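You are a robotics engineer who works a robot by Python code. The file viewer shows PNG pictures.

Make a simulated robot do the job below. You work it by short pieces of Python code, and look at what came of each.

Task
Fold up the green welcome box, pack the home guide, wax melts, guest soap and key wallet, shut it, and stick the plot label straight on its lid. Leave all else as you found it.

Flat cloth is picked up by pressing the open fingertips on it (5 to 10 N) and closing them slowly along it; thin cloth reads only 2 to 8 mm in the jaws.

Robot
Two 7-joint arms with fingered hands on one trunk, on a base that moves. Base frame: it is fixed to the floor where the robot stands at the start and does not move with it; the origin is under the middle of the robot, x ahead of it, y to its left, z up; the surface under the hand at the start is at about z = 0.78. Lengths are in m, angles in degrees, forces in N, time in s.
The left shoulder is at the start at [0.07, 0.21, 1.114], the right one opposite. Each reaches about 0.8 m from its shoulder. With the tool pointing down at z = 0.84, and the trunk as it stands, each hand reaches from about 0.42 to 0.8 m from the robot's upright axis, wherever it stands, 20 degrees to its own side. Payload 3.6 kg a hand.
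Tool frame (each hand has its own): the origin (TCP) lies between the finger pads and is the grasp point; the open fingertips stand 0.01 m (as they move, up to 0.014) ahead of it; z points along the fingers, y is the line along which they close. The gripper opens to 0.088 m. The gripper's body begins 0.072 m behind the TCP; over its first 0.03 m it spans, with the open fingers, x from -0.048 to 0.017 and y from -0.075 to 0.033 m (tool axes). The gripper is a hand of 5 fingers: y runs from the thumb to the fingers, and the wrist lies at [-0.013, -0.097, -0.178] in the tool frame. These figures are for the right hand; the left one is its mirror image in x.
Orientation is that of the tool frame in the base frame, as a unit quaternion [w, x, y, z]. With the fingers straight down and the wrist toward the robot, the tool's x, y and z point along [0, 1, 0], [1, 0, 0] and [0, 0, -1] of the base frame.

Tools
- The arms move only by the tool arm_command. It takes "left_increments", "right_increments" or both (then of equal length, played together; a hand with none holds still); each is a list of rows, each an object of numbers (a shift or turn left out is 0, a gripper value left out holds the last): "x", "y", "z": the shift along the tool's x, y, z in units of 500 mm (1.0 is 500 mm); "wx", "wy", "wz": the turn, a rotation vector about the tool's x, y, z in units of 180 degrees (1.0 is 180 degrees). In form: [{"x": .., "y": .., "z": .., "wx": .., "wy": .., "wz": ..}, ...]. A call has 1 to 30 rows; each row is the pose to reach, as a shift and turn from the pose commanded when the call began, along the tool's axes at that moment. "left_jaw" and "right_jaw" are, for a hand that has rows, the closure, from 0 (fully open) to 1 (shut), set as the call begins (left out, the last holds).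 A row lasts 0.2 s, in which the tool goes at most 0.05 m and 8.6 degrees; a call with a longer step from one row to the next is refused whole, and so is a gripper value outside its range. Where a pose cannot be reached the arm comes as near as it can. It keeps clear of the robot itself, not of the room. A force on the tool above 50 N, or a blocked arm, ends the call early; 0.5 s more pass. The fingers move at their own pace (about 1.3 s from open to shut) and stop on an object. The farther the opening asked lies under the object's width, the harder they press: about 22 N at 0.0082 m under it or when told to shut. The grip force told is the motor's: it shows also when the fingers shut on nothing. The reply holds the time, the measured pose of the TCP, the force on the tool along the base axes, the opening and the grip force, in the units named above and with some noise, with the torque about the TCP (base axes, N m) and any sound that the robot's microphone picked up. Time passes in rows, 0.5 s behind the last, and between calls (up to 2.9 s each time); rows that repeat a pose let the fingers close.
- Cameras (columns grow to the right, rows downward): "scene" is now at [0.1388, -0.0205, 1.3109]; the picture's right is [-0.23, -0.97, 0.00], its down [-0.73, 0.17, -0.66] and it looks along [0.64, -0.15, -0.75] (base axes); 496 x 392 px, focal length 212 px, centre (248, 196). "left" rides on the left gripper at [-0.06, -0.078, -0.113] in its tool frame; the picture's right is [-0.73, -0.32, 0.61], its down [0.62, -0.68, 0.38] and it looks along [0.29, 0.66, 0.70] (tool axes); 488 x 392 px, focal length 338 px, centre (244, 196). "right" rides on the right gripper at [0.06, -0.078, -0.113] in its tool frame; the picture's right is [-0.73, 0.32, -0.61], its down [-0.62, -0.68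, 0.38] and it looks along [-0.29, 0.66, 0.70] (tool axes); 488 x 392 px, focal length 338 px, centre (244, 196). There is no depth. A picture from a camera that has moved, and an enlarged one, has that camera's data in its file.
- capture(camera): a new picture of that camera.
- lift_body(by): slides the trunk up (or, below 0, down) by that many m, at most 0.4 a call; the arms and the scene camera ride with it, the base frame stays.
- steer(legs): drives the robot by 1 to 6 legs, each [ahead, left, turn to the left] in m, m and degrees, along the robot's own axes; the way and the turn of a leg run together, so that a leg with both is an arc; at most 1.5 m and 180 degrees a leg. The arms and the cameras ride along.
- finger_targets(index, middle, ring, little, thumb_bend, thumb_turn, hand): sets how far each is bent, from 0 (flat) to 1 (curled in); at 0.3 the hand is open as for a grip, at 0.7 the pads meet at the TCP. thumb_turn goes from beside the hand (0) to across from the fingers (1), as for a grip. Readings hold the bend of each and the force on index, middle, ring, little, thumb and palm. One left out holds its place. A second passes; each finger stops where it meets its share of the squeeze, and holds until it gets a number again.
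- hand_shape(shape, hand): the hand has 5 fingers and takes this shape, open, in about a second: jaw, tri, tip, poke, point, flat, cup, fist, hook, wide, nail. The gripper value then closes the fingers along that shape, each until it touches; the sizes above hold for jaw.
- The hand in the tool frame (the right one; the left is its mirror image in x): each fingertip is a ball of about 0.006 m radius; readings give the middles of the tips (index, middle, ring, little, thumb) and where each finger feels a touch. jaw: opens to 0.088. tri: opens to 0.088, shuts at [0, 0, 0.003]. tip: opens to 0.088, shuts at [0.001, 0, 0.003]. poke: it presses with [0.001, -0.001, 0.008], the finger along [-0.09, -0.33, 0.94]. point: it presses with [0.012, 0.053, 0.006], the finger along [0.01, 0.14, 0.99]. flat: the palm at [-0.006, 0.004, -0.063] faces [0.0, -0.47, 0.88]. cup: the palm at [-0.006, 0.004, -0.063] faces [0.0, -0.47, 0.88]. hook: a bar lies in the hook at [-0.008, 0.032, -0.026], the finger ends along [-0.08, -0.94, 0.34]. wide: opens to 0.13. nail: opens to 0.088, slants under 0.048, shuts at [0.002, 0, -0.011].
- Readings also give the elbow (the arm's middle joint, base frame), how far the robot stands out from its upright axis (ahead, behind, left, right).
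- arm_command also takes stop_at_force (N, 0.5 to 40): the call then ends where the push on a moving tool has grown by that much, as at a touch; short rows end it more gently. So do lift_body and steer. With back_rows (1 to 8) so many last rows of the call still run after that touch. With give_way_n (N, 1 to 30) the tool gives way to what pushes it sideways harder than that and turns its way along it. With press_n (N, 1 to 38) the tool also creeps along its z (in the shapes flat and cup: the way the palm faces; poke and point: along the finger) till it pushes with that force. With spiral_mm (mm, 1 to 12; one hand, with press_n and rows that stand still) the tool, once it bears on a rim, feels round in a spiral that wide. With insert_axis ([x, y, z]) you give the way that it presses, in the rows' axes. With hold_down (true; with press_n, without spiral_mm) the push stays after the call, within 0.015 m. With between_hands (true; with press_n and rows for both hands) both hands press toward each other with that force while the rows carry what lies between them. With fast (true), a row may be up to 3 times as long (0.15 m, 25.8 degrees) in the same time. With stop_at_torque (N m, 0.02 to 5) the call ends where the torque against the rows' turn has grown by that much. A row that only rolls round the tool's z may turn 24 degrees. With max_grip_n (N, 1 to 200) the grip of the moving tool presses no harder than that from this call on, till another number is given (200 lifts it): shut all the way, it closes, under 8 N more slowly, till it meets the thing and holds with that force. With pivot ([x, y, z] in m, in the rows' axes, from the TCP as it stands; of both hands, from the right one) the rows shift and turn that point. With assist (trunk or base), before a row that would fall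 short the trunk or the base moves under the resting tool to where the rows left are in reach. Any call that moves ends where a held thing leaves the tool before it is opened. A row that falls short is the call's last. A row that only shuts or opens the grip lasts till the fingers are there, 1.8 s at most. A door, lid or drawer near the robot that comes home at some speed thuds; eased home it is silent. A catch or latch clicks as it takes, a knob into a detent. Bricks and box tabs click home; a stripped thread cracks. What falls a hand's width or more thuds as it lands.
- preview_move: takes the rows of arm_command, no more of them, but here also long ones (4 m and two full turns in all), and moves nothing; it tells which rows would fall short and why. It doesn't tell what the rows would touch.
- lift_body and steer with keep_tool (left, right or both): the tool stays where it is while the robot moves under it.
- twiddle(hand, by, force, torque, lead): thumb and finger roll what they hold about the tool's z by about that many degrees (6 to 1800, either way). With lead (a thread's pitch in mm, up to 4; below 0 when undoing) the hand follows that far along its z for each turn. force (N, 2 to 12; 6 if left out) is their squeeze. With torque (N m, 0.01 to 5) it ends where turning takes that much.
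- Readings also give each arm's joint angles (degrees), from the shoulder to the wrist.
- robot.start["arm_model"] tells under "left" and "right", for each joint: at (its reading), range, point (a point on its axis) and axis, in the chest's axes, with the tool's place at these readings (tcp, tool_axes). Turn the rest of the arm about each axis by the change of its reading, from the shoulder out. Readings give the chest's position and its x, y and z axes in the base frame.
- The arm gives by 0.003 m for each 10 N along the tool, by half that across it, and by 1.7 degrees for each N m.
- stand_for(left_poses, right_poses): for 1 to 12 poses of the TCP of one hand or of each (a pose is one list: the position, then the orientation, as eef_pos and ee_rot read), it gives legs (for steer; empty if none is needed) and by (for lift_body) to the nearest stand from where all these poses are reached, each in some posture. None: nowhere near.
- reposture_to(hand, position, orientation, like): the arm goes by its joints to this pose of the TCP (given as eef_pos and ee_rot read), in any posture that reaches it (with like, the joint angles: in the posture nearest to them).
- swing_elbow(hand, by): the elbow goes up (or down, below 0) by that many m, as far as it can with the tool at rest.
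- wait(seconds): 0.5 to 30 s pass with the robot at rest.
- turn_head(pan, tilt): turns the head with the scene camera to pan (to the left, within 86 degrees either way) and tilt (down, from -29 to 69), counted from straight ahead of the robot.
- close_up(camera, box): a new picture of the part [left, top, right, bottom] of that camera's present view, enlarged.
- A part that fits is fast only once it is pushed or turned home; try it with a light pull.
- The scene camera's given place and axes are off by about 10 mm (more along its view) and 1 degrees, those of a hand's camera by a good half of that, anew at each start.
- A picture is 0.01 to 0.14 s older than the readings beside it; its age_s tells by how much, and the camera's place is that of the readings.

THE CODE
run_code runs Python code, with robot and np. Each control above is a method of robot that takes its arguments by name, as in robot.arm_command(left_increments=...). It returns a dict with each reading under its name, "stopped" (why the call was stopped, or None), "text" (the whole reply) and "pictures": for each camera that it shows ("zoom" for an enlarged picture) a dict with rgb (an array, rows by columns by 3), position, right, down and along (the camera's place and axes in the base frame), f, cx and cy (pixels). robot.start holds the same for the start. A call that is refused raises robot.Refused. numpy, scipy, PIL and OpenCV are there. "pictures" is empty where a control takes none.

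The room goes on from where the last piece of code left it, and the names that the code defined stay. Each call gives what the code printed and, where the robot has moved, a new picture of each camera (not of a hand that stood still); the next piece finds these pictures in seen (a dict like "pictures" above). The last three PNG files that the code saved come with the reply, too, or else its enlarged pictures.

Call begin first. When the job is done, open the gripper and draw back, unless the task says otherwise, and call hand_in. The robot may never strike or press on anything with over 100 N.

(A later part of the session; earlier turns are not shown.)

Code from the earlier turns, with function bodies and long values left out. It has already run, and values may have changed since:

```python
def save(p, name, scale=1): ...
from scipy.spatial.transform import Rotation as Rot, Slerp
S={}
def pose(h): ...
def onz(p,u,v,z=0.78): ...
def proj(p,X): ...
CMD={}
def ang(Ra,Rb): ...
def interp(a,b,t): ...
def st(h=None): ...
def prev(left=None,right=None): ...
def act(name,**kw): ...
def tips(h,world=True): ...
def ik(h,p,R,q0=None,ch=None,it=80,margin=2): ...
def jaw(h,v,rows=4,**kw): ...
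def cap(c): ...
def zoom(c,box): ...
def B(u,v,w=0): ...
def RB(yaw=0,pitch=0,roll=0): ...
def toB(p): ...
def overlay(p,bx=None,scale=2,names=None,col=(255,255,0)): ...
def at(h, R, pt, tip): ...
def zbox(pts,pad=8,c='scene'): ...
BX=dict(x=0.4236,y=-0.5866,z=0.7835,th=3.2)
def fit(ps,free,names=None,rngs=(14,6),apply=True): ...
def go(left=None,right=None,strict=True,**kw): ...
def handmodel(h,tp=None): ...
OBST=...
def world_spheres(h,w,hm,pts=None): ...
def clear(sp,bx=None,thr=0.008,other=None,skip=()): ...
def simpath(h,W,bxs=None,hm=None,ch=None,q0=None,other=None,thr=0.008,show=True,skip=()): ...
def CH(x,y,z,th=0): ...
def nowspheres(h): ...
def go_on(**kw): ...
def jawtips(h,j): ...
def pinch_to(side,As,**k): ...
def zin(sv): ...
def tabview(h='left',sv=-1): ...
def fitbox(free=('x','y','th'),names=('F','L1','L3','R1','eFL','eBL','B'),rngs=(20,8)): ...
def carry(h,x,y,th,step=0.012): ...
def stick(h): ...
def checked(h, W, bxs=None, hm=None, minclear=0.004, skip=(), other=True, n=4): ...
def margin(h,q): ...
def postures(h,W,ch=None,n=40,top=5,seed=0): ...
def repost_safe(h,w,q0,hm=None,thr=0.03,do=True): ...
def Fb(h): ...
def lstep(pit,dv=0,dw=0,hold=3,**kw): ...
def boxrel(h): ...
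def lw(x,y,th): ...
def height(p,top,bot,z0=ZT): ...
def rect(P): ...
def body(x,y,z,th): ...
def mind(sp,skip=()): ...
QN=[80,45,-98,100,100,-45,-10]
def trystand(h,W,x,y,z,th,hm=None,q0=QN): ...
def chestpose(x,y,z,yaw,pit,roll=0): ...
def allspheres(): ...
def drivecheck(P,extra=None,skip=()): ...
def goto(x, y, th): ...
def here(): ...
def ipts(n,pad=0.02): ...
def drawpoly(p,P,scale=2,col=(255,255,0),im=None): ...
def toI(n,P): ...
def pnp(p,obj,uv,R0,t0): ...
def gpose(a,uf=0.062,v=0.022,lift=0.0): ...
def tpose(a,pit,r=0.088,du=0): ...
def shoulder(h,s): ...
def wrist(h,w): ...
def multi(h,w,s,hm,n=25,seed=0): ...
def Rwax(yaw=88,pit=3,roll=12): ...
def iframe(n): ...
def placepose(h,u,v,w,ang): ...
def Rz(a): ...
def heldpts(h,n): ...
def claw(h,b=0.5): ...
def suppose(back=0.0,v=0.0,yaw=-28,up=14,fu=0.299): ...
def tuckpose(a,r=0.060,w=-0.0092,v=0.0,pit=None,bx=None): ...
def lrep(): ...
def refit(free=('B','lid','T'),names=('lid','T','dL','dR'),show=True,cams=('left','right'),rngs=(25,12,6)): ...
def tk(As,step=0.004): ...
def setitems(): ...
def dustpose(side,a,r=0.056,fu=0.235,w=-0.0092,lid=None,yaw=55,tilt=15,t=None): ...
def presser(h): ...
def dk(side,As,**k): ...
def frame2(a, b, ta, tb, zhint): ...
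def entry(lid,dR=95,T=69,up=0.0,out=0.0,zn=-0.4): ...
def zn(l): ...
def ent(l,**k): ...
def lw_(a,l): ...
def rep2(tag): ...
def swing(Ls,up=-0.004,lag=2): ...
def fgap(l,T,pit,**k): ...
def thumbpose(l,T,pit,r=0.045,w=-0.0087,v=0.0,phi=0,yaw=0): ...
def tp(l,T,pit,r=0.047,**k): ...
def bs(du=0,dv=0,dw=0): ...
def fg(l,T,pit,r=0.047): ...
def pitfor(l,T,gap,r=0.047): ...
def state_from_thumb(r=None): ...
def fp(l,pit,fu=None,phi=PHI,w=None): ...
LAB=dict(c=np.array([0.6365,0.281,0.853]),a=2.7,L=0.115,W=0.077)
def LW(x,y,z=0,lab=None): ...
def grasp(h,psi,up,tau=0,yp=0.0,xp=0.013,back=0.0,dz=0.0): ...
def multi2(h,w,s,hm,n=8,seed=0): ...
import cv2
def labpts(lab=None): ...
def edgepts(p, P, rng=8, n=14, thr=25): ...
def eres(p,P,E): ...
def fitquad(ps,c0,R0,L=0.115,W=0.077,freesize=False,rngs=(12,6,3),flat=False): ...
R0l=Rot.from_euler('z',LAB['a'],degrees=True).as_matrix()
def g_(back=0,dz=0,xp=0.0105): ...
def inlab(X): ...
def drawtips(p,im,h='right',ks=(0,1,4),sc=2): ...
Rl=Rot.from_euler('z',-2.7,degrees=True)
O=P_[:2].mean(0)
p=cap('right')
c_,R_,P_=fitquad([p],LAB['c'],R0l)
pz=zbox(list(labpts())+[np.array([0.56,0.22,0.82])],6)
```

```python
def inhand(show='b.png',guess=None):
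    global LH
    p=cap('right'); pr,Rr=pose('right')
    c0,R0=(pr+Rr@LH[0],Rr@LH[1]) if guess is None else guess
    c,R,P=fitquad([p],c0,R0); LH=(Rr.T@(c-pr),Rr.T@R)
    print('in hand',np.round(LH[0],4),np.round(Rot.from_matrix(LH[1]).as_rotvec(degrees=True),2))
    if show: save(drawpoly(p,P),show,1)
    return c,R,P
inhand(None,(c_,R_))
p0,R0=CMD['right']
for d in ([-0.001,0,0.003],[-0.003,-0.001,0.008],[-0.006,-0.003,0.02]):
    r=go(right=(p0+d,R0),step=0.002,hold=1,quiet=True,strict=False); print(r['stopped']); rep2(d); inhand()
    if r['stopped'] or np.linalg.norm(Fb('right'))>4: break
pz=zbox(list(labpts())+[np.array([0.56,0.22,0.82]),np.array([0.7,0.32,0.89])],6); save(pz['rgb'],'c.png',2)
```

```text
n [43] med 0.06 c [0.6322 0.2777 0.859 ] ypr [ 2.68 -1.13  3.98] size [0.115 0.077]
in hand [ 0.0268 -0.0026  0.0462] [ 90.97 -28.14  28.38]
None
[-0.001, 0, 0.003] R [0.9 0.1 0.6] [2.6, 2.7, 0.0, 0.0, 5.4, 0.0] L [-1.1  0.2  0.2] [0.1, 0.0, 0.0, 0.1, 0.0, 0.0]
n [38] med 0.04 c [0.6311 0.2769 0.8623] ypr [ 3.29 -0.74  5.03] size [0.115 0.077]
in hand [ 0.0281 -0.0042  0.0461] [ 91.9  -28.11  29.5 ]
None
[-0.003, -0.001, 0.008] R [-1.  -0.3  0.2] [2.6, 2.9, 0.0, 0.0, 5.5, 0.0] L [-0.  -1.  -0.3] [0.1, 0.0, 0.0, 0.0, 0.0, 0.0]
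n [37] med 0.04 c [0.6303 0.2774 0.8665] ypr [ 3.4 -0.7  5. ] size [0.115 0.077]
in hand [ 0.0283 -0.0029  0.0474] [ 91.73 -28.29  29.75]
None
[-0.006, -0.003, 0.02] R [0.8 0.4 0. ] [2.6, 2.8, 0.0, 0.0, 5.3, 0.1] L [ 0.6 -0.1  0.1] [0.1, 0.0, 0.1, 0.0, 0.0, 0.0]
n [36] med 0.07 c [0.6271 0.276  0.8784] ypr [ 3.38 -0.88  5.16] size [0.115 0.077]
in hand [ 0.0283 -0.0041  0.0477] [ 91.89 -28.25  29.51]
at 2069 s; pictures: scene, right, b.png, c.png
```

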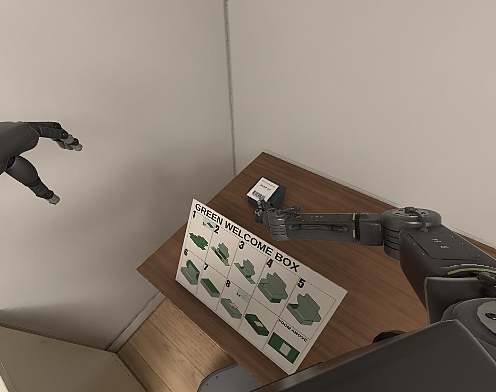

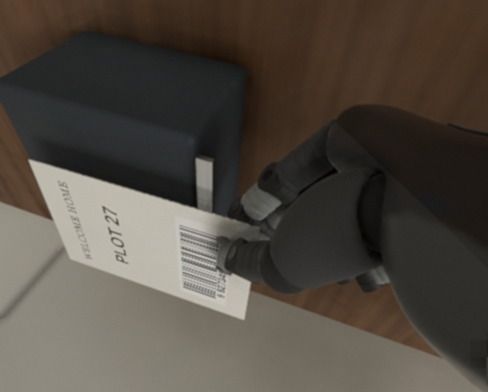

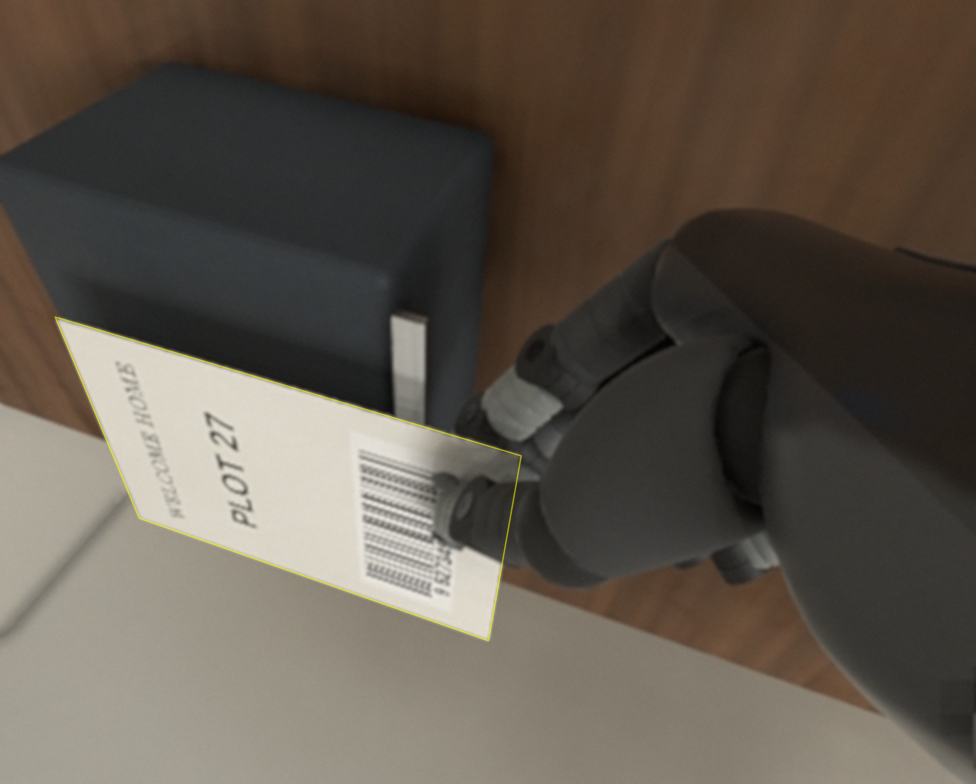

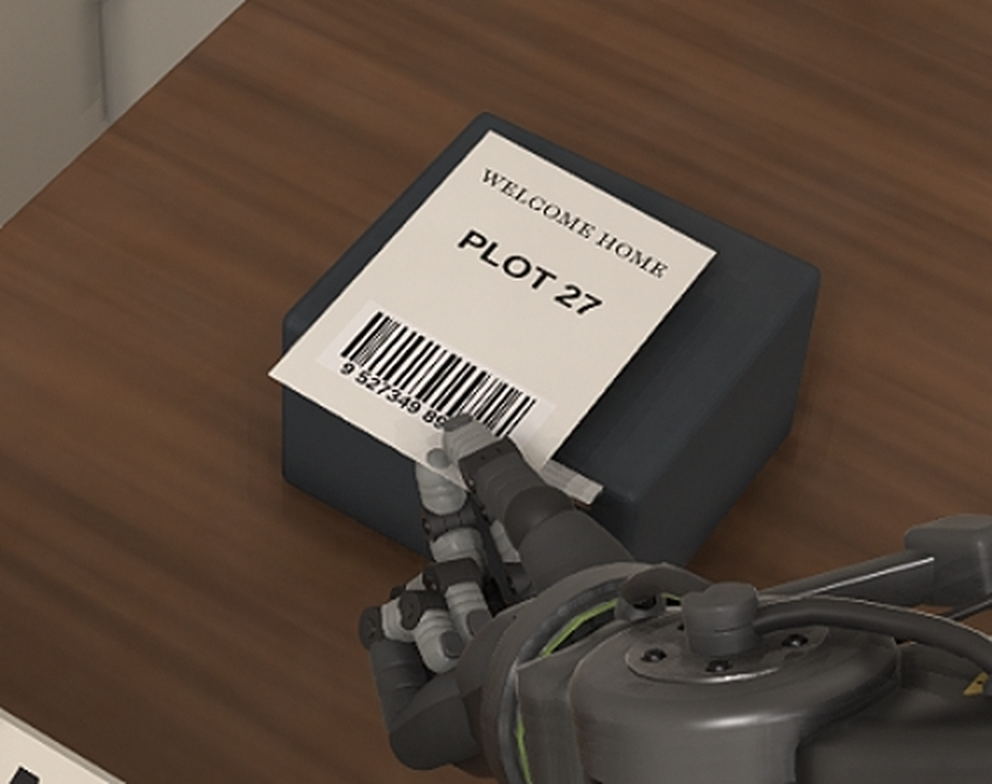

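```python
def labelpose(alpha,dz=0.0,du=0.0,dv=0.0,dyaw=0.0,wtop=0.0800):
    # far short edge on the lid, near end raised by alpha
    R=Rot.from_euler('z',BX['th']+dyaw,degrees=True).as_matrix()@Rot.from_euler('y',alpha,degrees=True).as_matrix()
    e=B(0.001+0.0575+du,-0.020+dv,wtop+0.0005+dz)
    return e-R@[0.0575,0,0],R
def handfor(lp):
    R=lp[1]@LH[1].T; return (lp[0]-R@LH[0],R)
def labspheres(w):
    c=w[0]+w[1]@LH[0]; R=w[1]@LH[1]
    X=np.array([[x,y,0] for x in np.linspace(-.0575,.0575,6) for y in np.linspace(-.0385,.0385,4)])@R.T+c
    return X,np.full(len(X),0.001),np.array(['label']*len(X))
p0,R0=CMD['right']
W=[(p0+[-0.005,-0.02,0.05],R0),(p0+[0.02,-0.08,0.14],R0)]
hmH=handmodel('right')
checked('right',W,hm=hmH,minclear=0.02,skip=('label','disp'))
print(simpath('right',W,hm=hmH,thr=0.06,skip=('label',)) and '')
go(right=W,step=0.015,hold=1); inhand()
for al in(16,20,24):
    w=handfor(labelpose(al)); print(al,clear(world_spheres('right',w,hmH),thr=0.012))
w=handfor(labelpose(22))
for s in [(-0.10,-0.635,1.16,20),(-0.10,-0.635,1.24,20),(-0.10,-0.60,1.2,20),(-0.08,-0.60,1.2,10),(-0.10,-0.635,1.2,10),(-0.08,-0.60,1.2,30)]:
    print(trystand('right',[w,(w[0]+[0,0,0.1],w[1])],*s,hmH,S['right_joint angles']))
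```

```text
0 [ 50  49 -87 100   0 -49 -93] e=0 card/fore:46 card/wrist:38
1 [  57   67  -85  118   11  -51 -100] e=0 

right: p=[0.5989 0.1701 1.0147] dcmd=[ 0.4505  0.1934 -0.6   ]mm/0.3deg F=[-0.6, -0.6, -0.3] ff=[2.7, 2.9, 0.0, 0.0, 5.4, 0.0] gap=0.0 q=[56.5, 67.2, -84.6, 118.6, 11.1, -50.5, -100.3]
n [9] med 0.02 c [0.6486 0.1947 1.0188] ypr [ 3.45 -0.83  4.93] size [0.115 0.077]
in hand [ 0.0282 -0.0042  0.0477] [ 91.81 -28.32  29.54]
16 ['F/middle0:9', 'lid/middle1:9', 'T/middle1:11']
20 []
24 []
{'st': (-0.1, -0.635, 1.16, 20), 'wd': np.float64(0.346), 'arm': (146.0, 'R1/wrist:146'), 'body': (68.0, 'legR/base:68'), 'mg': 15, 'q': array([  85,   74,  -87,  125,   89,  -52, -157])}
{'st': (-0.1, -0.635, 1.24, 20), 'wd': np.float64(0.379), 'arm': (146.0, 'R1/wrist:146'), 'body': (68.0, 'legR/base:68'), 'mg': 16, 'q': array([  83,   72, -101,  122,   80,  -39, -156])}
{'st': (-0.1, -0.6, 1.2, 20), 'wd': np.float64(0.359), 'arm': (146.0, 'R1/wrist:146'), 'body': (93.0, 'legR/base:93'), 'mg': 7, 'q': array([  83,   80,  -93,  124,   90,  -45, -165])}
{'st': (-0.08, -0.6, 1.2, 10), 'wd': np.float64(0.371), 'arm': (146.0, 'R1/wrist:146'), 'body': (66.0, 'legR/base:66'), 'mg': 9, 'q': array([  86,   65,  -96,  122,   89,  -45, -162])}
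{'st': (-0.1, -0.635, 1.2, 10), 'wd': np.float64(0.393), 'arm': (146.0, 'R1/wrist:146'), 'body': (63.0, 'legR/base:63'), 'mg': 11, 'q': array([  87,   57,  -96,  116,   87,  -45, -159])}
{'st': (-0.08, -0.6, 1.2, 30), 'wd': np.float64(0.317), 'arm': (146.0, 'R1/wrist:146'), 'body': (109.0, 'legR/base:109'), 'mg': 8, 'q': array([  67,   99,  -81,  135,   89,  -40, -164])}
at 2072 s; pictures: scene, right, b.png
```

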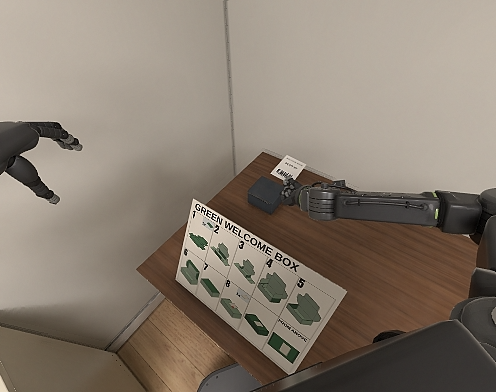

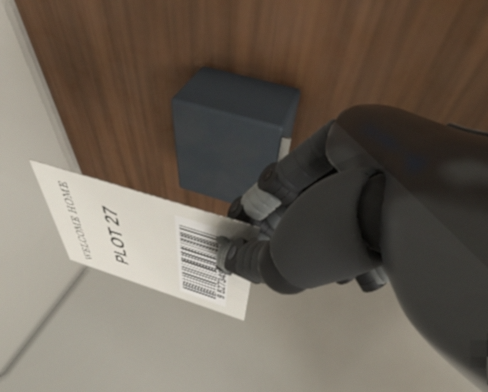

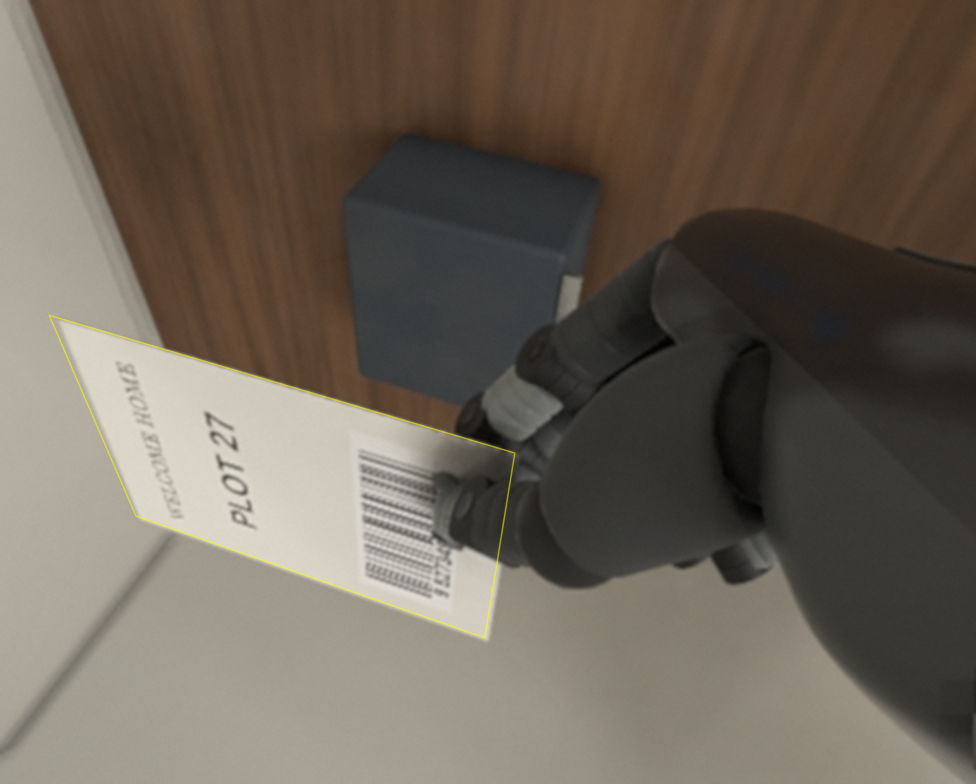

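```python
AL=15
w=handfor(labelpose(AL)); print(clear(world_spheres('right',w,hmH),thr=0.012))
tCLf=np.array([[-0.0052,0.0281,0.0033],[0.009,0.0281,0.0030],[0.0226,0.0281,0.0],[0.0395,0.0571,-0.0233],[-0.0895,-0.0381,-0.0758]])
hmCLf=handmodel('left',tCLf)
def tackpose(yaw,pit,r=0.009,up=0.0,al=None,dv=0.0):
    c,R=labelpose(AL if al is None else al)
    return at('left',RB(yaw,pit),c+R@[0.0575-r,dv,0.0065]+[0,0,up],(tCLf[0]+tCLf[1])/2)
res=[]
for x in(-0.10,-0.14,-0.18):
  for y in(-0.62,-0.68):
    for z in(1.14,1.2):
      for th in(0,10,20):
        s=(x,y,z,th)
        o=trystand('right',[(w[0]+[0,0,0.1],w[1]),w],*s,hmH,[57,67,-85,118,40,-51,-130])
        if not o: continue
        spR=world_spheres('right',w,hmH,ik('right',*w,q0=o['q'],ch=CH(*s))[2])
        best=None
        for yaw in(-15,-30,-45):
          for pit in(20,35):
            wl=tackpose(yaw,pit)
            ol=trystand('left',[wl],*s,hmCLf,QN)
            if not ol: continue
            X,r,N=world_spheres('left',wl,hmCLf,ik('left',*wl,q0=ol['q'],ch=CH(*s))[2])
            d=(np.linalg.norm(X[:,None]-spR[0][None],axis=-1)-spR[1][None]-r[:,None]).min()
            sc=min(ol['mg'],d*1000)
            if best is None or sc>best[0]: best=(round(sc),yaw,pit,ol['mg'],round(d*1000),ol['wd'])
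        if best: res.append((min(best[0],o['mg']),s,o['mg'],o['q'].tolist(),o['body'],best))
for r in sorted(res,key=lambda r:-r[0])[:12]: print(r)
```

```text
['F/index0:11', 'F/middle0:6', 'lid/middle1:7', 'T/middle1:8']
(22, (-0.1, -0.68, 1.14, 10), 22, [66, 49, -83, 115, 62, -47, -150], (50.0, 'legR/base:50'), (31, -45, 20, 49, 31, np.float64(0.491)))
(21, (-0.1, -0.68, 1.2, 10), 21, [60, 47, -86, 110, 56, -41, -151], (50.0, 'legR/base:50'), (31, -45, 20, 46, 31, np.float64(0.512)))
(19, (-0.14, -0.68, 1.14, 20), 19, [65, 62, -82, 115, 66, -43, -152], (79.0, 'legR/base:79'), (25, -45, 35, 26, 25, np.float64(0.563)))
(18, (-0.1, -0.68, 1.2, 20), 18, [57, 61, -86, 118, 49, -37, -142], (42.0, 'legR/base:42'), (30, -45, 20, 30, 31, np.float64(0.547)))
(16, (-0.1, -0.62, 1.2, 20), 16, [57, 72, -88, 120, 57, -31, -152], (78.0, 'legR/base:78'), (22, -45, 20, 22, 31, np.float64(0.554)))
(16, (-0.1, -0.68, 1.14, 20), 16, [63, 64, -82, 123, 58, -44, -143], (42.0, 'legR/base:42'), (31, -45, 20, 33, 31, np.float64(0.528)))
(15, (-0.1, -0.68, 1.14, 0), 15, [67, 34, -83, 106, 66, -49, -157], (74.0, 'legR/base:74'), (31, -45, 20, 51, 31, np.float64(0.455)))
(14, (-0.1, -0.62, 1.14, 20), 14, [63, 75, -84, 125, 66, -38, -154], (78.0, 'legR/base:78'), (25, -45, 35, 29, 25, np.float64(0.53)))
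(13, (-0.1, -0.62, 1.14, 10), 13, [66, 60, -83, 118, 69, -43, -159], (71.0, 'legR/base:71'), (31, -45, 20, 41, 31, np.float64(0.499)))
(13, (-0.1, -0.68, 1.2, 0), 13, [62, 33, -87, 101, 61, -43, -159], (74.0, 'legR/base:74'), (31, -45, 20, 55, 31, np.float64(0.477)))
(13, (-0.14, -0.68, 1.14, 10), 13, [67, 46, -82, 106, 69, -46, -159], (90.0, 'legR/base:90'), (31, -45, 20, 43, 31, np.float64(0.53)))
(12, (-0.1, -0.62, 1.2, 10), 12, [61, 57, -87, 112, 63, -36, -160], (71.0, 'legR/base:71'), (31, -45, 20, 38, 31, np.float64(0.519)))
at 2072 s; pictures: none, as the robot has not moved
```

```python
OBST.pop('label',None)
z=here()[2]
m=drivecheck([(0.05,-0.12,z,30),(-0.08,-0.32,z,30),(-0.08,-0.32,z,12),(-0.12,-0.55,z,12),(-0.12,-0.68,z,12)])
if m>40:
    goto(0.0515,-0.12,30); goto(-0.08,-0.32,12)
    act('turn_head',pan=-20,tilt=42)
    st('right'); inhand()
```

```text
[ 0.05   -0.12    1.2809 30.    ] (80.0, 'card/Rwrist:80') (71.0, 'table/col:71')
[-0.08   -0.32    1.2809 30.    ] (105.0, 'card/Rwrist:105') (132.0, 'table/col:132')
[-0.08   -0.32    1.2809 12.    ] (115.0, 'L2/Rmiddle0:115') (150, '')
[-0.12   -0.55    1.2809 12.    ] (116.0, 'R2/Rmiddle0:116') (132.0, 'legR/base:132')
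[-0.12   -0.68    1.2809 12.    ] (115.0, 'R2/Rmiddle0:115') (66.0, 'legR/base:66')
at [ 0.0523 -0.1214  1.2809] 29.9
at [-0.0802 -0.3199  1.2812] 11.4
right: p=[ 0.5197 -0.4822  1.0145] dcmd=[-0.2  0.1  0.2]mm/0.2deg F=[-0.3, 0.1, -0.4] ff=[2.7, 2.8, 0.0, 0.0, 5.4, 0.1] gap=0.0 q=[56.5, 67.1, -84.6, 118.5, 11.1, -50.5, -100.3]
n [18] med 0.03 c [ 0.5713 -0.4979  1.0177] ypr [-39.45  -0.46   5.47] size [0.115 0.077]
in hand [ 0.0274 -0.0032  0.0464] [ 92.03 -28.23  30.36]
at 2078 s; pictures: scene, right, left, b.png
```

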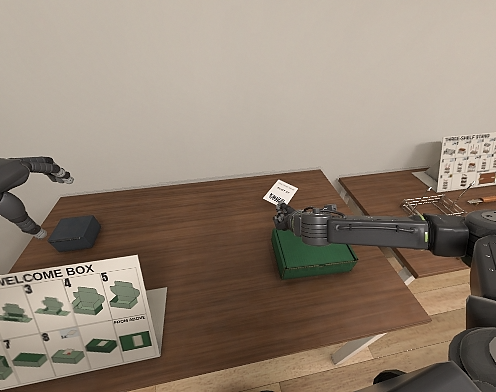

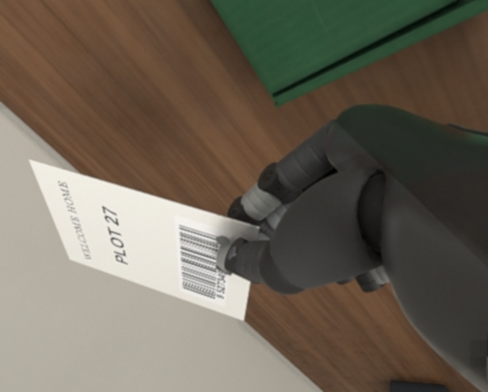

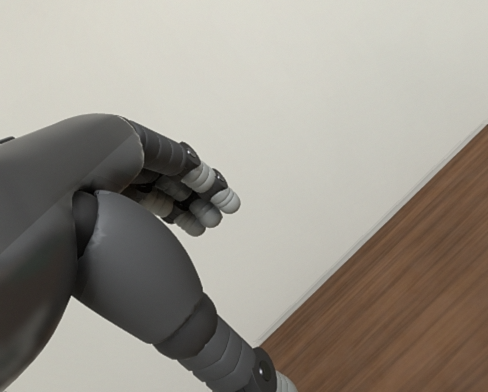

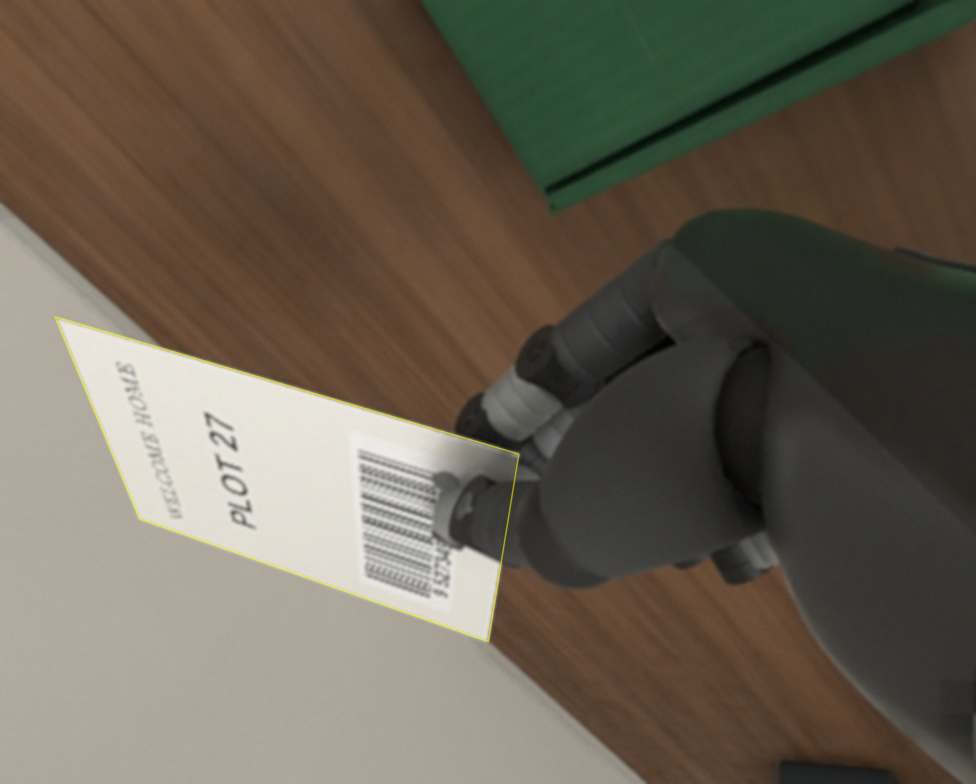

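```python
goto(-0.125,-0.55,11.4); goto(-0.125,-0.68,12)
p0,R0=CMD['right']; go(right=(p0+[0,0,0.09],R0),step=0.02,quiet=True)
act('lift_body',by=1.18-here()[2]); print(here())
act('turn_head',pan=-5,tilt=38)
st()
pb=zbox([B(u,v,w_) for u in(-.1,.1) for v in(-.14,.14) for w_ in(0,.08)])
save(overlay(pb,names=['lid','F','R2','L2']),'a.png',1)
```

```text
at [-0.1205 -0.5507  1.281 ] 11.7
at [-0.1257 -0.6779  1.2818] 11.6
(np.float64(-0.1261), np.float64(-0.6799), np.float64(1.1812), np.float64(11.63693525526469))
left: p=[ 0.2968 -0.409   1.1589] dcmd=[ 0.9  1.1 -1.2]mm/0.3deg F=[-0.8, -0.6, -0.6] ff=[0.0, 0.0, 0.1, 0.1, 0.0, 0.0] gap=0.0738 q=[84.3, 76.6, -63.6, 138.9, 58.7, -53.4, 49.6]
right: p=[ 0.4726 -0.8401  1.0019] dcmd=[-1.2  1.3 -1.2]mm/0.2deg F=[0.1, 0.2, -0.2] ff=[2.6, 2.8, 0.0, 0.0, 5.4, 0.1] gap=0.0 q=[66.2, 71.5, -79.8, 126.0, 27.6, -57.0, -110.0]
at 2087 s; pictures: scene, right, left, a.png
```

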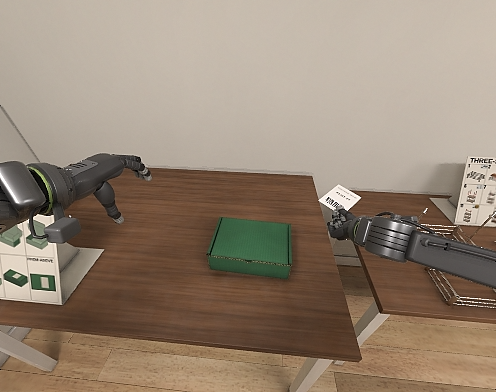

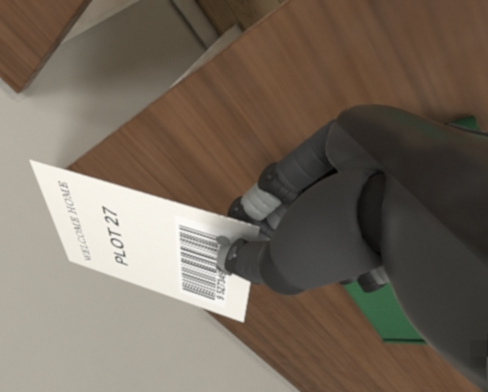

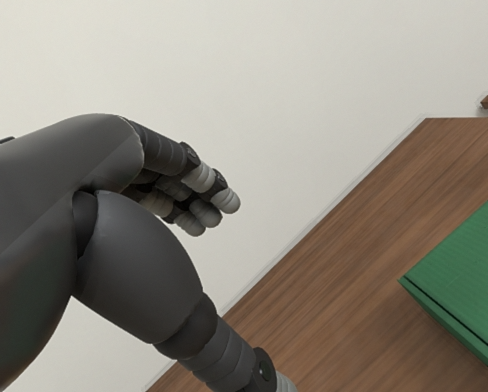

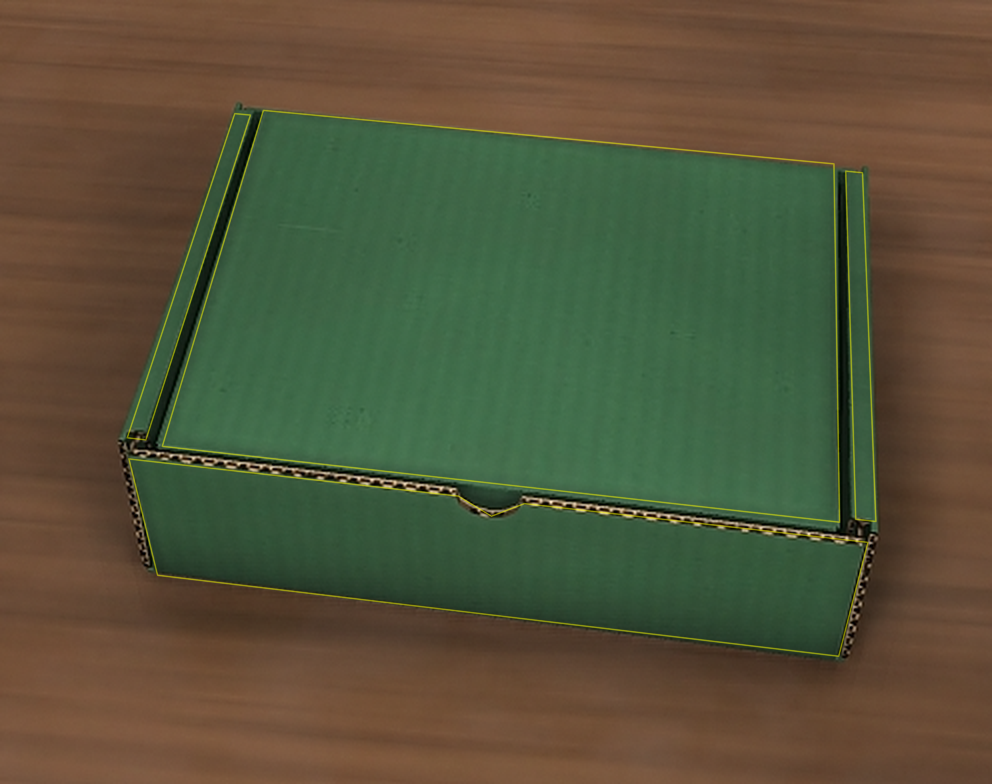

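```python
fit([pb],['x','y','th'],['F','R2','L2','lid'],rngs=(10,5)); print({k:round(BX[k],4) for k in('x','y','th')})
act('finger_targets',index=0.5,middle=0.5,ring=0.42,little=0.2,thumb_bend=0.0,thumb_turn=0.0,hand='left')
wh=handfor(labelpose(AL,dz=0.03))
W=[interp(CMD['right'],(wh[0]+[0,0,0.05],wh[1]),t) for t in(0.33,0.66,1)]+[wh]
simpath('right',W,hm=hmH,thr=0.03,other=nowspheres('left'))
for w in W: print(mind(labspheres(w)))
prev(right=W)
```

```text
fit 229 pts, med 0.64 {'x': 0.4675, 'y': -0.6062, 'th': -0.4}
{'x': 0.4675, 'y': -0.6062, 'th': -0.434}
0 [  69   66  -81  125   39  -53 -122] e=0 
1 [  72   59  -83  121   53  -50 -135] e=0 
2 [  75   50  -86  114   69  -48 -150] e=0 
3 [  70   49  -88  110   63  -43 -150] e=0 
(127.0, 'R2/label:127')
(100.0, 'R2/label:100')
(80.0, 'lid/label:80')
(30.0, 'lid/label:30')
every row is in reach
right fingertips at the last pose, as now bent (base frame): [[0.428, -0.648, 0.913], [0.416, -0.64, 0.916], [0.375, -0.677, 0.939], [0.365, -0.674, 0.942], [0.424, -0.644, 0.924]]
at 2089 s; pictures: scene, left
```

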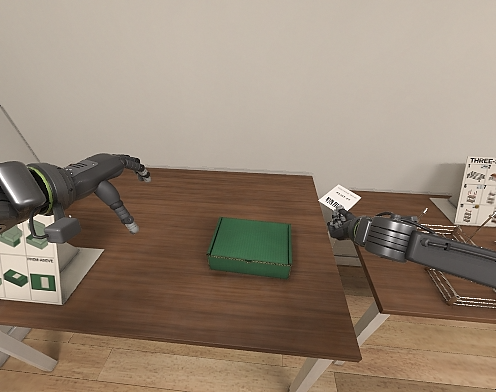

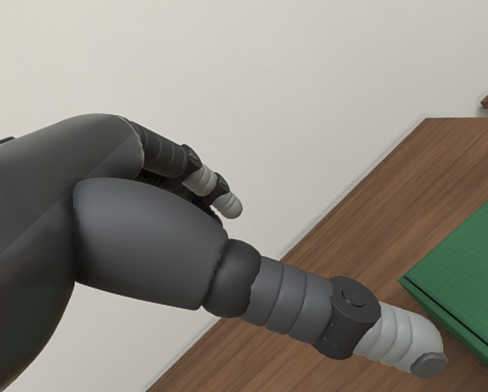

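```python
inhand(None)
r=go(right=W,step=0.02,astep=5,hold=2); act('wait',seconds=0.6)
c1,R1,P1=inhand('b.png')
def relcheck(cams=('scene',),guess=None,flat=False):
    global pb
    pb=zbox([B(u,v,w_) for u in(-.1,.1) for v in(-.14,.14) for w_ in(0,.1)])
    fit([pb],['x','y','th'],['F','R2','L2','lid'],rngs=(8,4))
    pr,Rr=pose('right'); g=(pr+Rr@LH[0],Rr@LH[1]) if guess is None else guess
    c,R,P=fitquad([pb],*g,flat=flat)
    print('box th',round(BX['th'],2),'label corners in box',np.round([toB(x) for x in P],4).tolist())
    im=drawpoly(pb,P,im=overlay(pb,names=['lid','F','R2','L2'])); save(im,'a.png',1)
    return c,R,P
relcheck()
print('hand cam: corners',np.round([toB(x) for x in P1],4).tolist())
```

```text
n [35] med 0.08 c [ 0.5262 -0.8561  1.0048] ypr [-39.05  -0.38   6.45] size [0.115 0.077]
in hand [ 0.0283 -0.0031  0.0482] [ 93.   -28.23  30.94]
right: p=[ 0.4205 -0.6471  0.9186] dcmd=[-1.3251 -0.412  -2.3949]mm/0.1deg F=[-0.1, 0.3, 1.3] ff=[2.7, 2.7, 0.0, 0.0, 5.3, 0.0] gap=0.0 q=[70.0, 49.7, -88.1, 111.6, 62.3, -43.2, -149.5]
n [45] med 0.06 c [ 0.4702 -0.6262  0.9095] ypr [-0.48 14.54  1.78] size [0.115 0.077]
in hand [ 0.0273 -0.0063  0.0468] [ 93.86 -28.25  30.75]
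fit 180 pts, med 0.38 {'x': 0.4676, 'y': -0.605, 'th': -0.3}
n [49] med 0.04 c [ 0.475  -0.6257  0.9052] ypr [-0.66 14.05  1.92] size [0.115 0.077]
box th -0.3 label corners in box [[-0.0488, -0.0587, 0.1344], [-0.0477, 0.0182, 0.1369], [0.0638, 0.0175, 0.109], [0.0627, -0.0594, 0.1065]]
hand cam: corners [[-0.0534, -0.0595, 0.1393], [-0.0525, 0.0175, 0.1416], [0.0588, 0.0171, 0.1127], [0.0579, -0.0598, 0.1104]]
at 2093 s; pictures: scene, right, left, b.png, a.png
```

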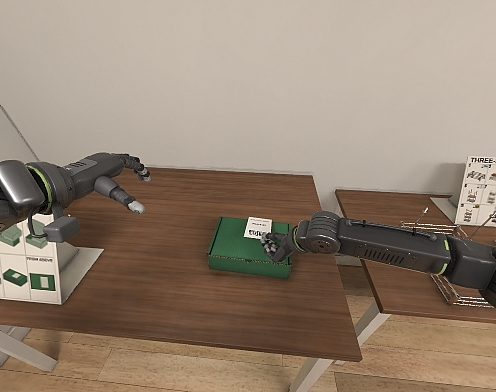

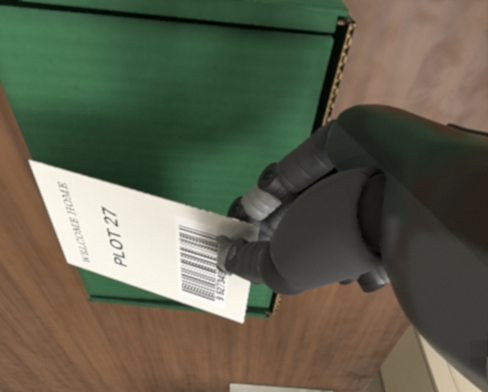

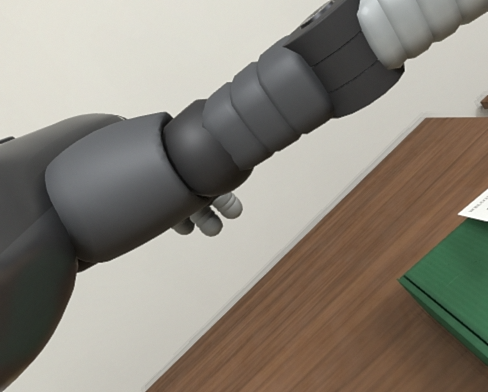

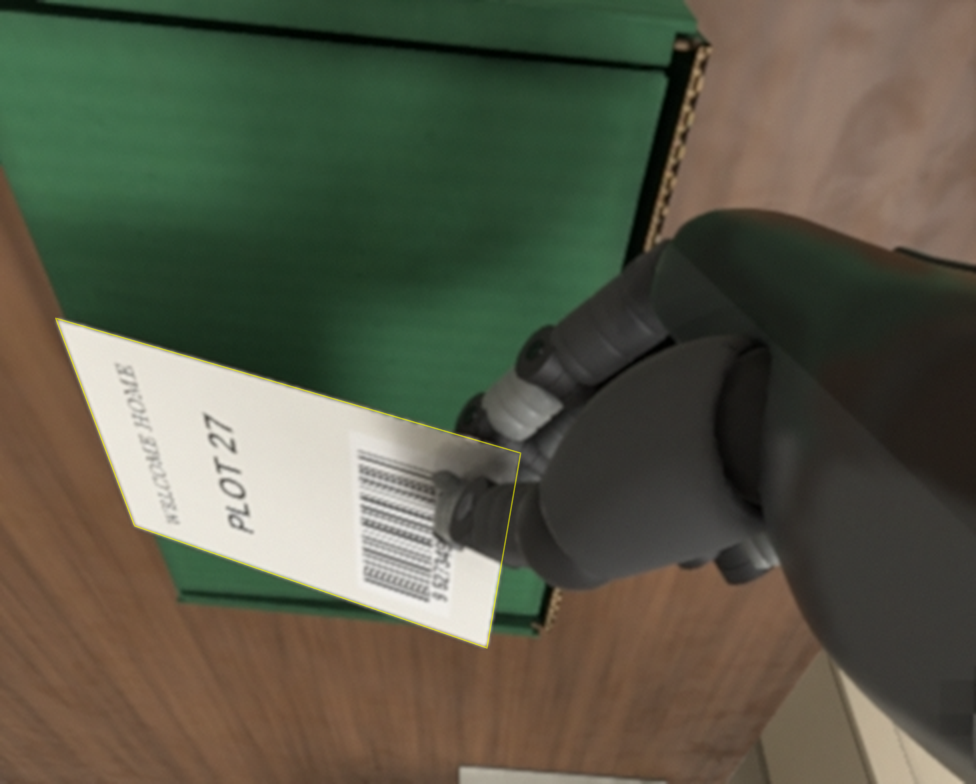

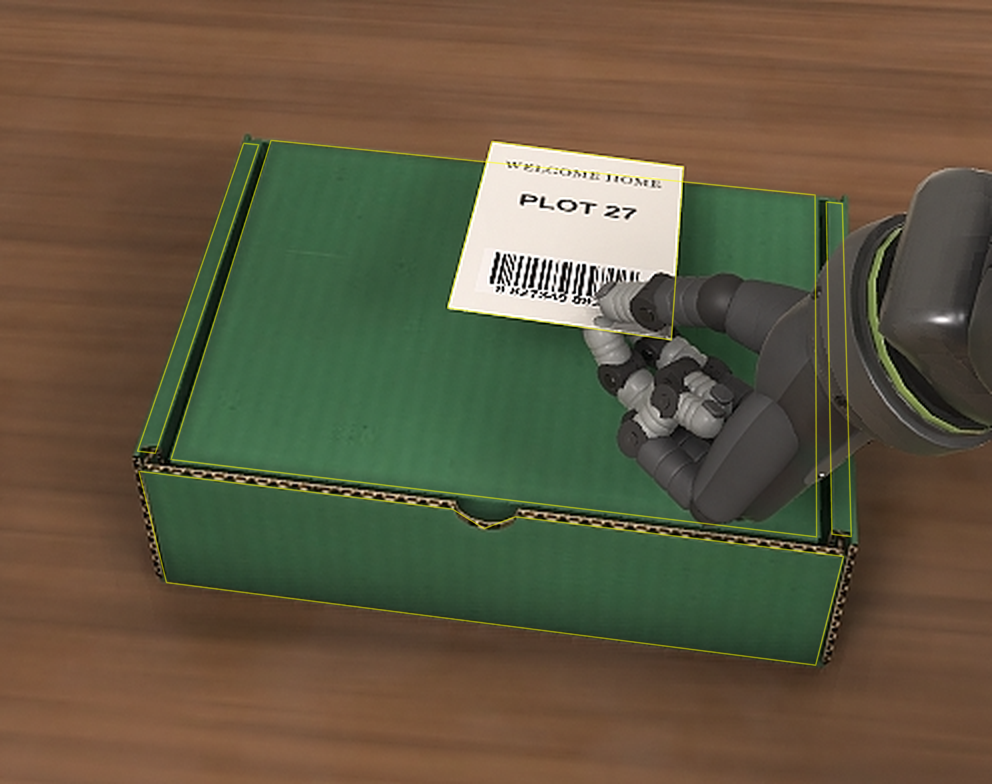

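```python
tCLf=tips('left',False); hmCLf=handmodel('left'); print(tCLf)
def inhand_avg(n=3):
    global LH
    cs=[];Rs=[]
    for i in range(n):
        p=cap('right'); pr,Rr=pose('right')
        import io,contextlib
        with contextlib.redirect_stdout(io.StringIO()): c,R,P=fitquad([p],pr+Rr@LH[0],Rr@LH[1],rngs=(8,4))
        cs.append(c); Rs.append(R)
    c=np.mean(cs,0); R=Rot.from_matrix(Rs).mean().as_matrix(); pr,Rr=CMD['right']
    LH=(Rr.T@(c-pr),Rr.T@R); print('label',np.round(toB(c),4),np.round(Rot.from_matrix(R).as_euler('ZYX',degrees=True),2))
    return c,R
inhand_avg()
wr=handfor(labelpose(AL,dz=0.004))
wl=tackpose(-45,20,up=0.02)
WL=[interp(CMD['left'],(wl[0]+[0,0.02,0.06],wl[1]),t) for t in(0.33,0.66,1)]+[wl]
spR=world_spheres('right',wr,hmH,ik('right',*wr)[2]); spR=tuple(np.concatenate([a,b]) for a,b in zip(spR,labspheres(wr)))
simpath('left',WL+[tackpose(-45,20)],hm=hmCLf,other=spR,thr=0.035)
go(right=wr,step=0.008,astep=2,hold=1)
checked('left',WL,hm=hmCLf,minclear=0.012)
go_on(left=WL,step=0.03,hold=1)
c1,R1=inhand_avg(); relcheck()
```

```text
[[-0.005   0.0274  0.0042]
 [ 0.0092  0.0284  0.0034]
 [ 0.0235  0.0371 -0.0007]
 [ 0.0395  0.0537 -0.0202]
 [-0.0899 -0.0385 -0.0749]]
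label [ 0.0027 -0.0212  0.126 ] [-0.49 14.54  1.78]
0 [ 79  60 -72 126  52 -46  42] e=0 
1 [ 77  43 -80 105  59 -36  25] e=0 
2 [ 77  23 -87  74  90 -28 -13] e=0 
3 [ 71  19 -88  68  88 -23 -16] e=0 B/middletip:34 B/ringtip:33 lid/index2:30 lid/indextip:23 lid/middle2:30 lid/middletip:24 lid/ringtip:30 other/index2:21 other/indextip:15 other/middle2:26 other/middletip:19 other/ring2:34 other/ringtip:28
4 [ 69  18 -88  66  90 -22 -20] e=0 B/index2:34 B/indextip:32 B/middle2:23 B/middletip:22 B/ring2:21 B/ringtip:15 lid/index2:10 lid/indextip:3 lid/littletip:34 lid/middle2:10 lid/middletip:4 lid/ring2:17 lid/ringtip:10 other/index2:6 other/indextip:6 other/middle2:8 other/middletip:3 other/ring2:17 other/ringtip:11 other/thumb1:20 other/thumbtip:27
right: p=[ 0.4226 -0.6445  0.8936] dcmd=[ 0.1739  1.1586 -1.7769]mm/0.2deg F=[0.0, 0.3, 0.5] ff=[2.7, 2.7, 0.0, 0.1, 5.4, 0.0] gap=0.0 q=[68.3, 47.8, -89.5, 108.6, 60.9, -42.6, -150.7]
left: p=[ 0.4979 -0.6065  0.8859] dcmd=[-0.2051  0.72   -0.7364]mm/0.2deg F=[0.0, 0.4, 0.6] ff=[0.0, 0.0, 0.1, 0.0, 0.0, 0.1] gap=0.119 q=[69.4, 19.4, -85.4, 69.8, 84.4, -24.8, -14.2]
label [ 0.0043 -0.0211  0.0961] [-0.41 15.49 -0.34]
fit 165 pts, med 0.49 {'x': 0.4676, 'y': -0.6054, 'th': -0.4}
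n [42] med 0.05 c [ 0.4757 -0.6245  0.877 ] ypr [-0.62 14.97 -0.47] size [0.115 0.077]
box th -0.44 label corners in box [[-0.0473, -0.0574, 0.1086], [-0.0472, 0.0196, 0.108], [0.0639, 0.0193, 0.0783], [0.0638, -0.0577, 0.0789]]
at 2098 s; pictures: scene, right, left, a.png
```

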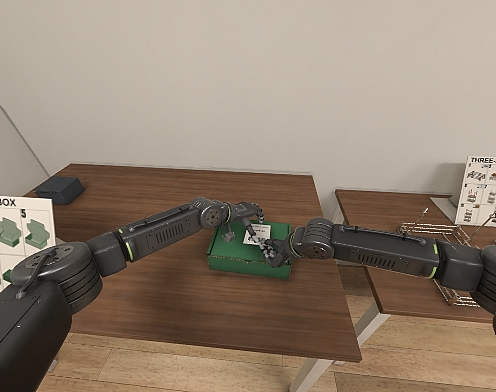

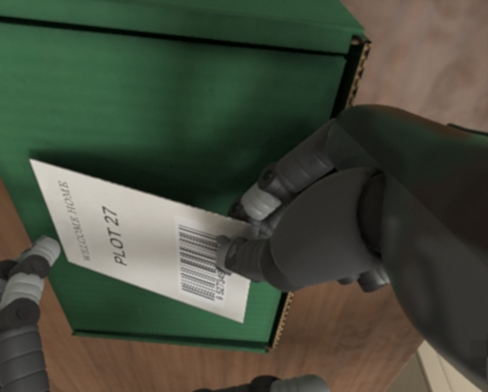

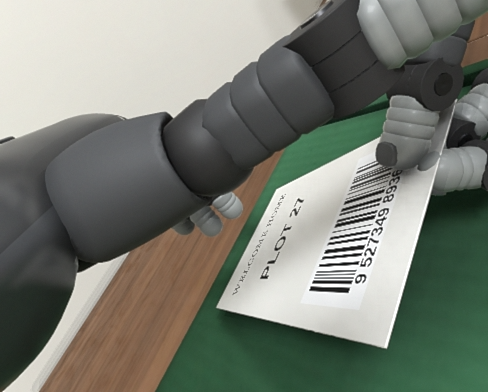

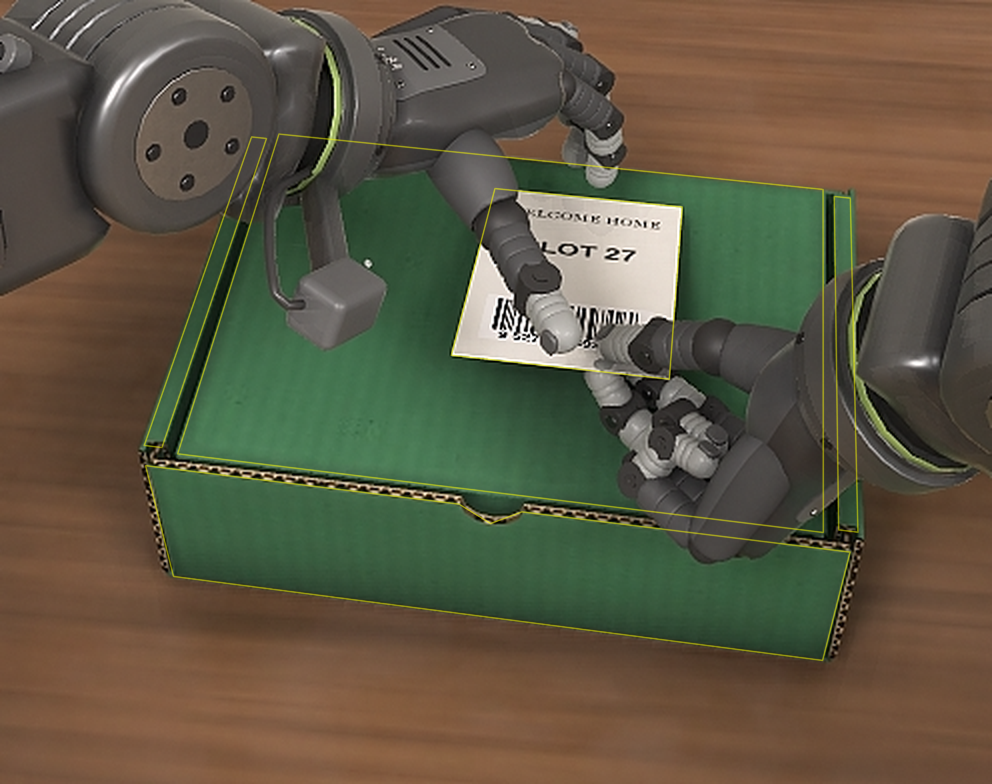

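```python
wr=handfor(labelpose(15,dz=-0.0005,du=0.0))
print((wr[0]-CMD['right'][0])*1000,ang(wr[1],CMD['right'][1]))
go(right=wr,step=0.002,astep=1,hold=2)
c1,R1=inhand_avg()
def tack(r=0.009,up=0.0):
    return at('left',RB(-45,20),c1+R1@[0.0575-r,0,0.0062]+[0,0,up],tCLf[0])
go_on(left=tack(up=0.006),step=0.005,hold=1,quiet=True)
for up in(0.004,0.003,0.002,0.001,0,-0.001,-0.002,-0.003,-0.004):
    go_on(left=tack(up=up),step=0.002,hold=1,quiet=True); rep2(up)
    if max(S['left_finger forces'])>0.7: break
c1b,R1b=inhand_avg(); print(toB(tips('left')[0]),toB(tips('left')[1]))
pb=zbox([B(u,v,w_) for u in(-.08,.09) for v in(-.09,.05) for w_ in(0.07,.12)]); save(pb['rgb'],'a.png',2)
```

```text
[-1.5444  0.7711 -1.8007] 0.6005046917562666
right: p=[ 0.4206 -0.6452  0.8921] dcmd=[-0.2817 -0.3124 -1.4762]mm/0.2deg F=[1.0, 0.3, -0.7] ff=[2.7, 2.6, 0.0, 0.0, 5.4, 0.0] gap=0.0 q=[67.6, 48.0, -89.4, 108.9, 59.6, -41.8, -150.0]
label [ 0.0016 -0.0195  0.0964] [-0.24 15.15  0.27]
0.004 R [ 1.8  0.6 -0.1] [2.7, 2.6, 0.0, 0.0, 5.4, 0.0] L [-0.7  0.6  0.2] [0.1, 0.0, 0.0, 0.1, 0.1, 0.0]
0.003 R [-1.  -0.2  0.1] [2.8, 2.6, 0.0, 0.0, 5.3, 0.0] L [-0.1  0.4  0.3] [0.0, 0.1, 0.0, 0.0, 0.0, 0.1]
0.002 R [-0.3  0.4 -0.3] [2.6, 2.7, 0.0, 0.0, 5.4, 0.1] L [ 0.3 -0.3 -0.5] [0.1, 0.0, 0.0, 0.0, 0.0, 0.0]
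0.001 R [-0.2 -0.3  0. ] [2.7, 2.6, 0.0, 0.1, 5.3, 0.0] L [ 0.8 -0.5  0. ] [0.0, 0.0, 0.0, 0.0, 0.0, 0.0]
0 R [-0.2 -0.   0.2] [2.7, 2.6, 0.1, 0.0, 5.3, 0.0] L [ 0.4 -0.2 -0.1] [0.0, 0.0, 0.0, 0.0, 0.1, 0.0]
-0.001 R [-0.   0.9  0. ] [2.8, 2.6, 0.0, 0.0, 5.3, 0.1] L [-0.6 -0.2 -0.8] [0.0, 0.0, 0.0, 0.0, 0.0, 0.0]
-0.002 R [0.3 0.  0.5] [2.8, 2.5, 0.0, 0.0, 5.2, 0.1] L [0.4 0.  0.1] [0.0, 0.0, 0.0, 0.1, 0.0, 0.0]
-0.003 R [-0.4 -0.1 -0.7] [2.8, 2.4, 0.0, 0.0, 5.1, 0.0] L [-0.1  0.5 -0.1] [0.0, 0.1, 0.0, 0.1, 0.0, 0.1]
-0.004 R [ 0.7  0.3 -0.3] [3.0, 2.2, 0.0, 0.1, 5.1, 0.1] L [ 0.8 -0.4 -0.1] [0.4, 0.0, 0.0, 0.0, 0.1, 0.1]
label [ 0.0014 -0.0206  0.0946] [-0.41 16.65 -2.2 ]
[ 0.05   -0.0183  0.084 ] [ 0.0611 -0.008   0.0851]
at 2106 s; pictures: scene, left, a.png
```

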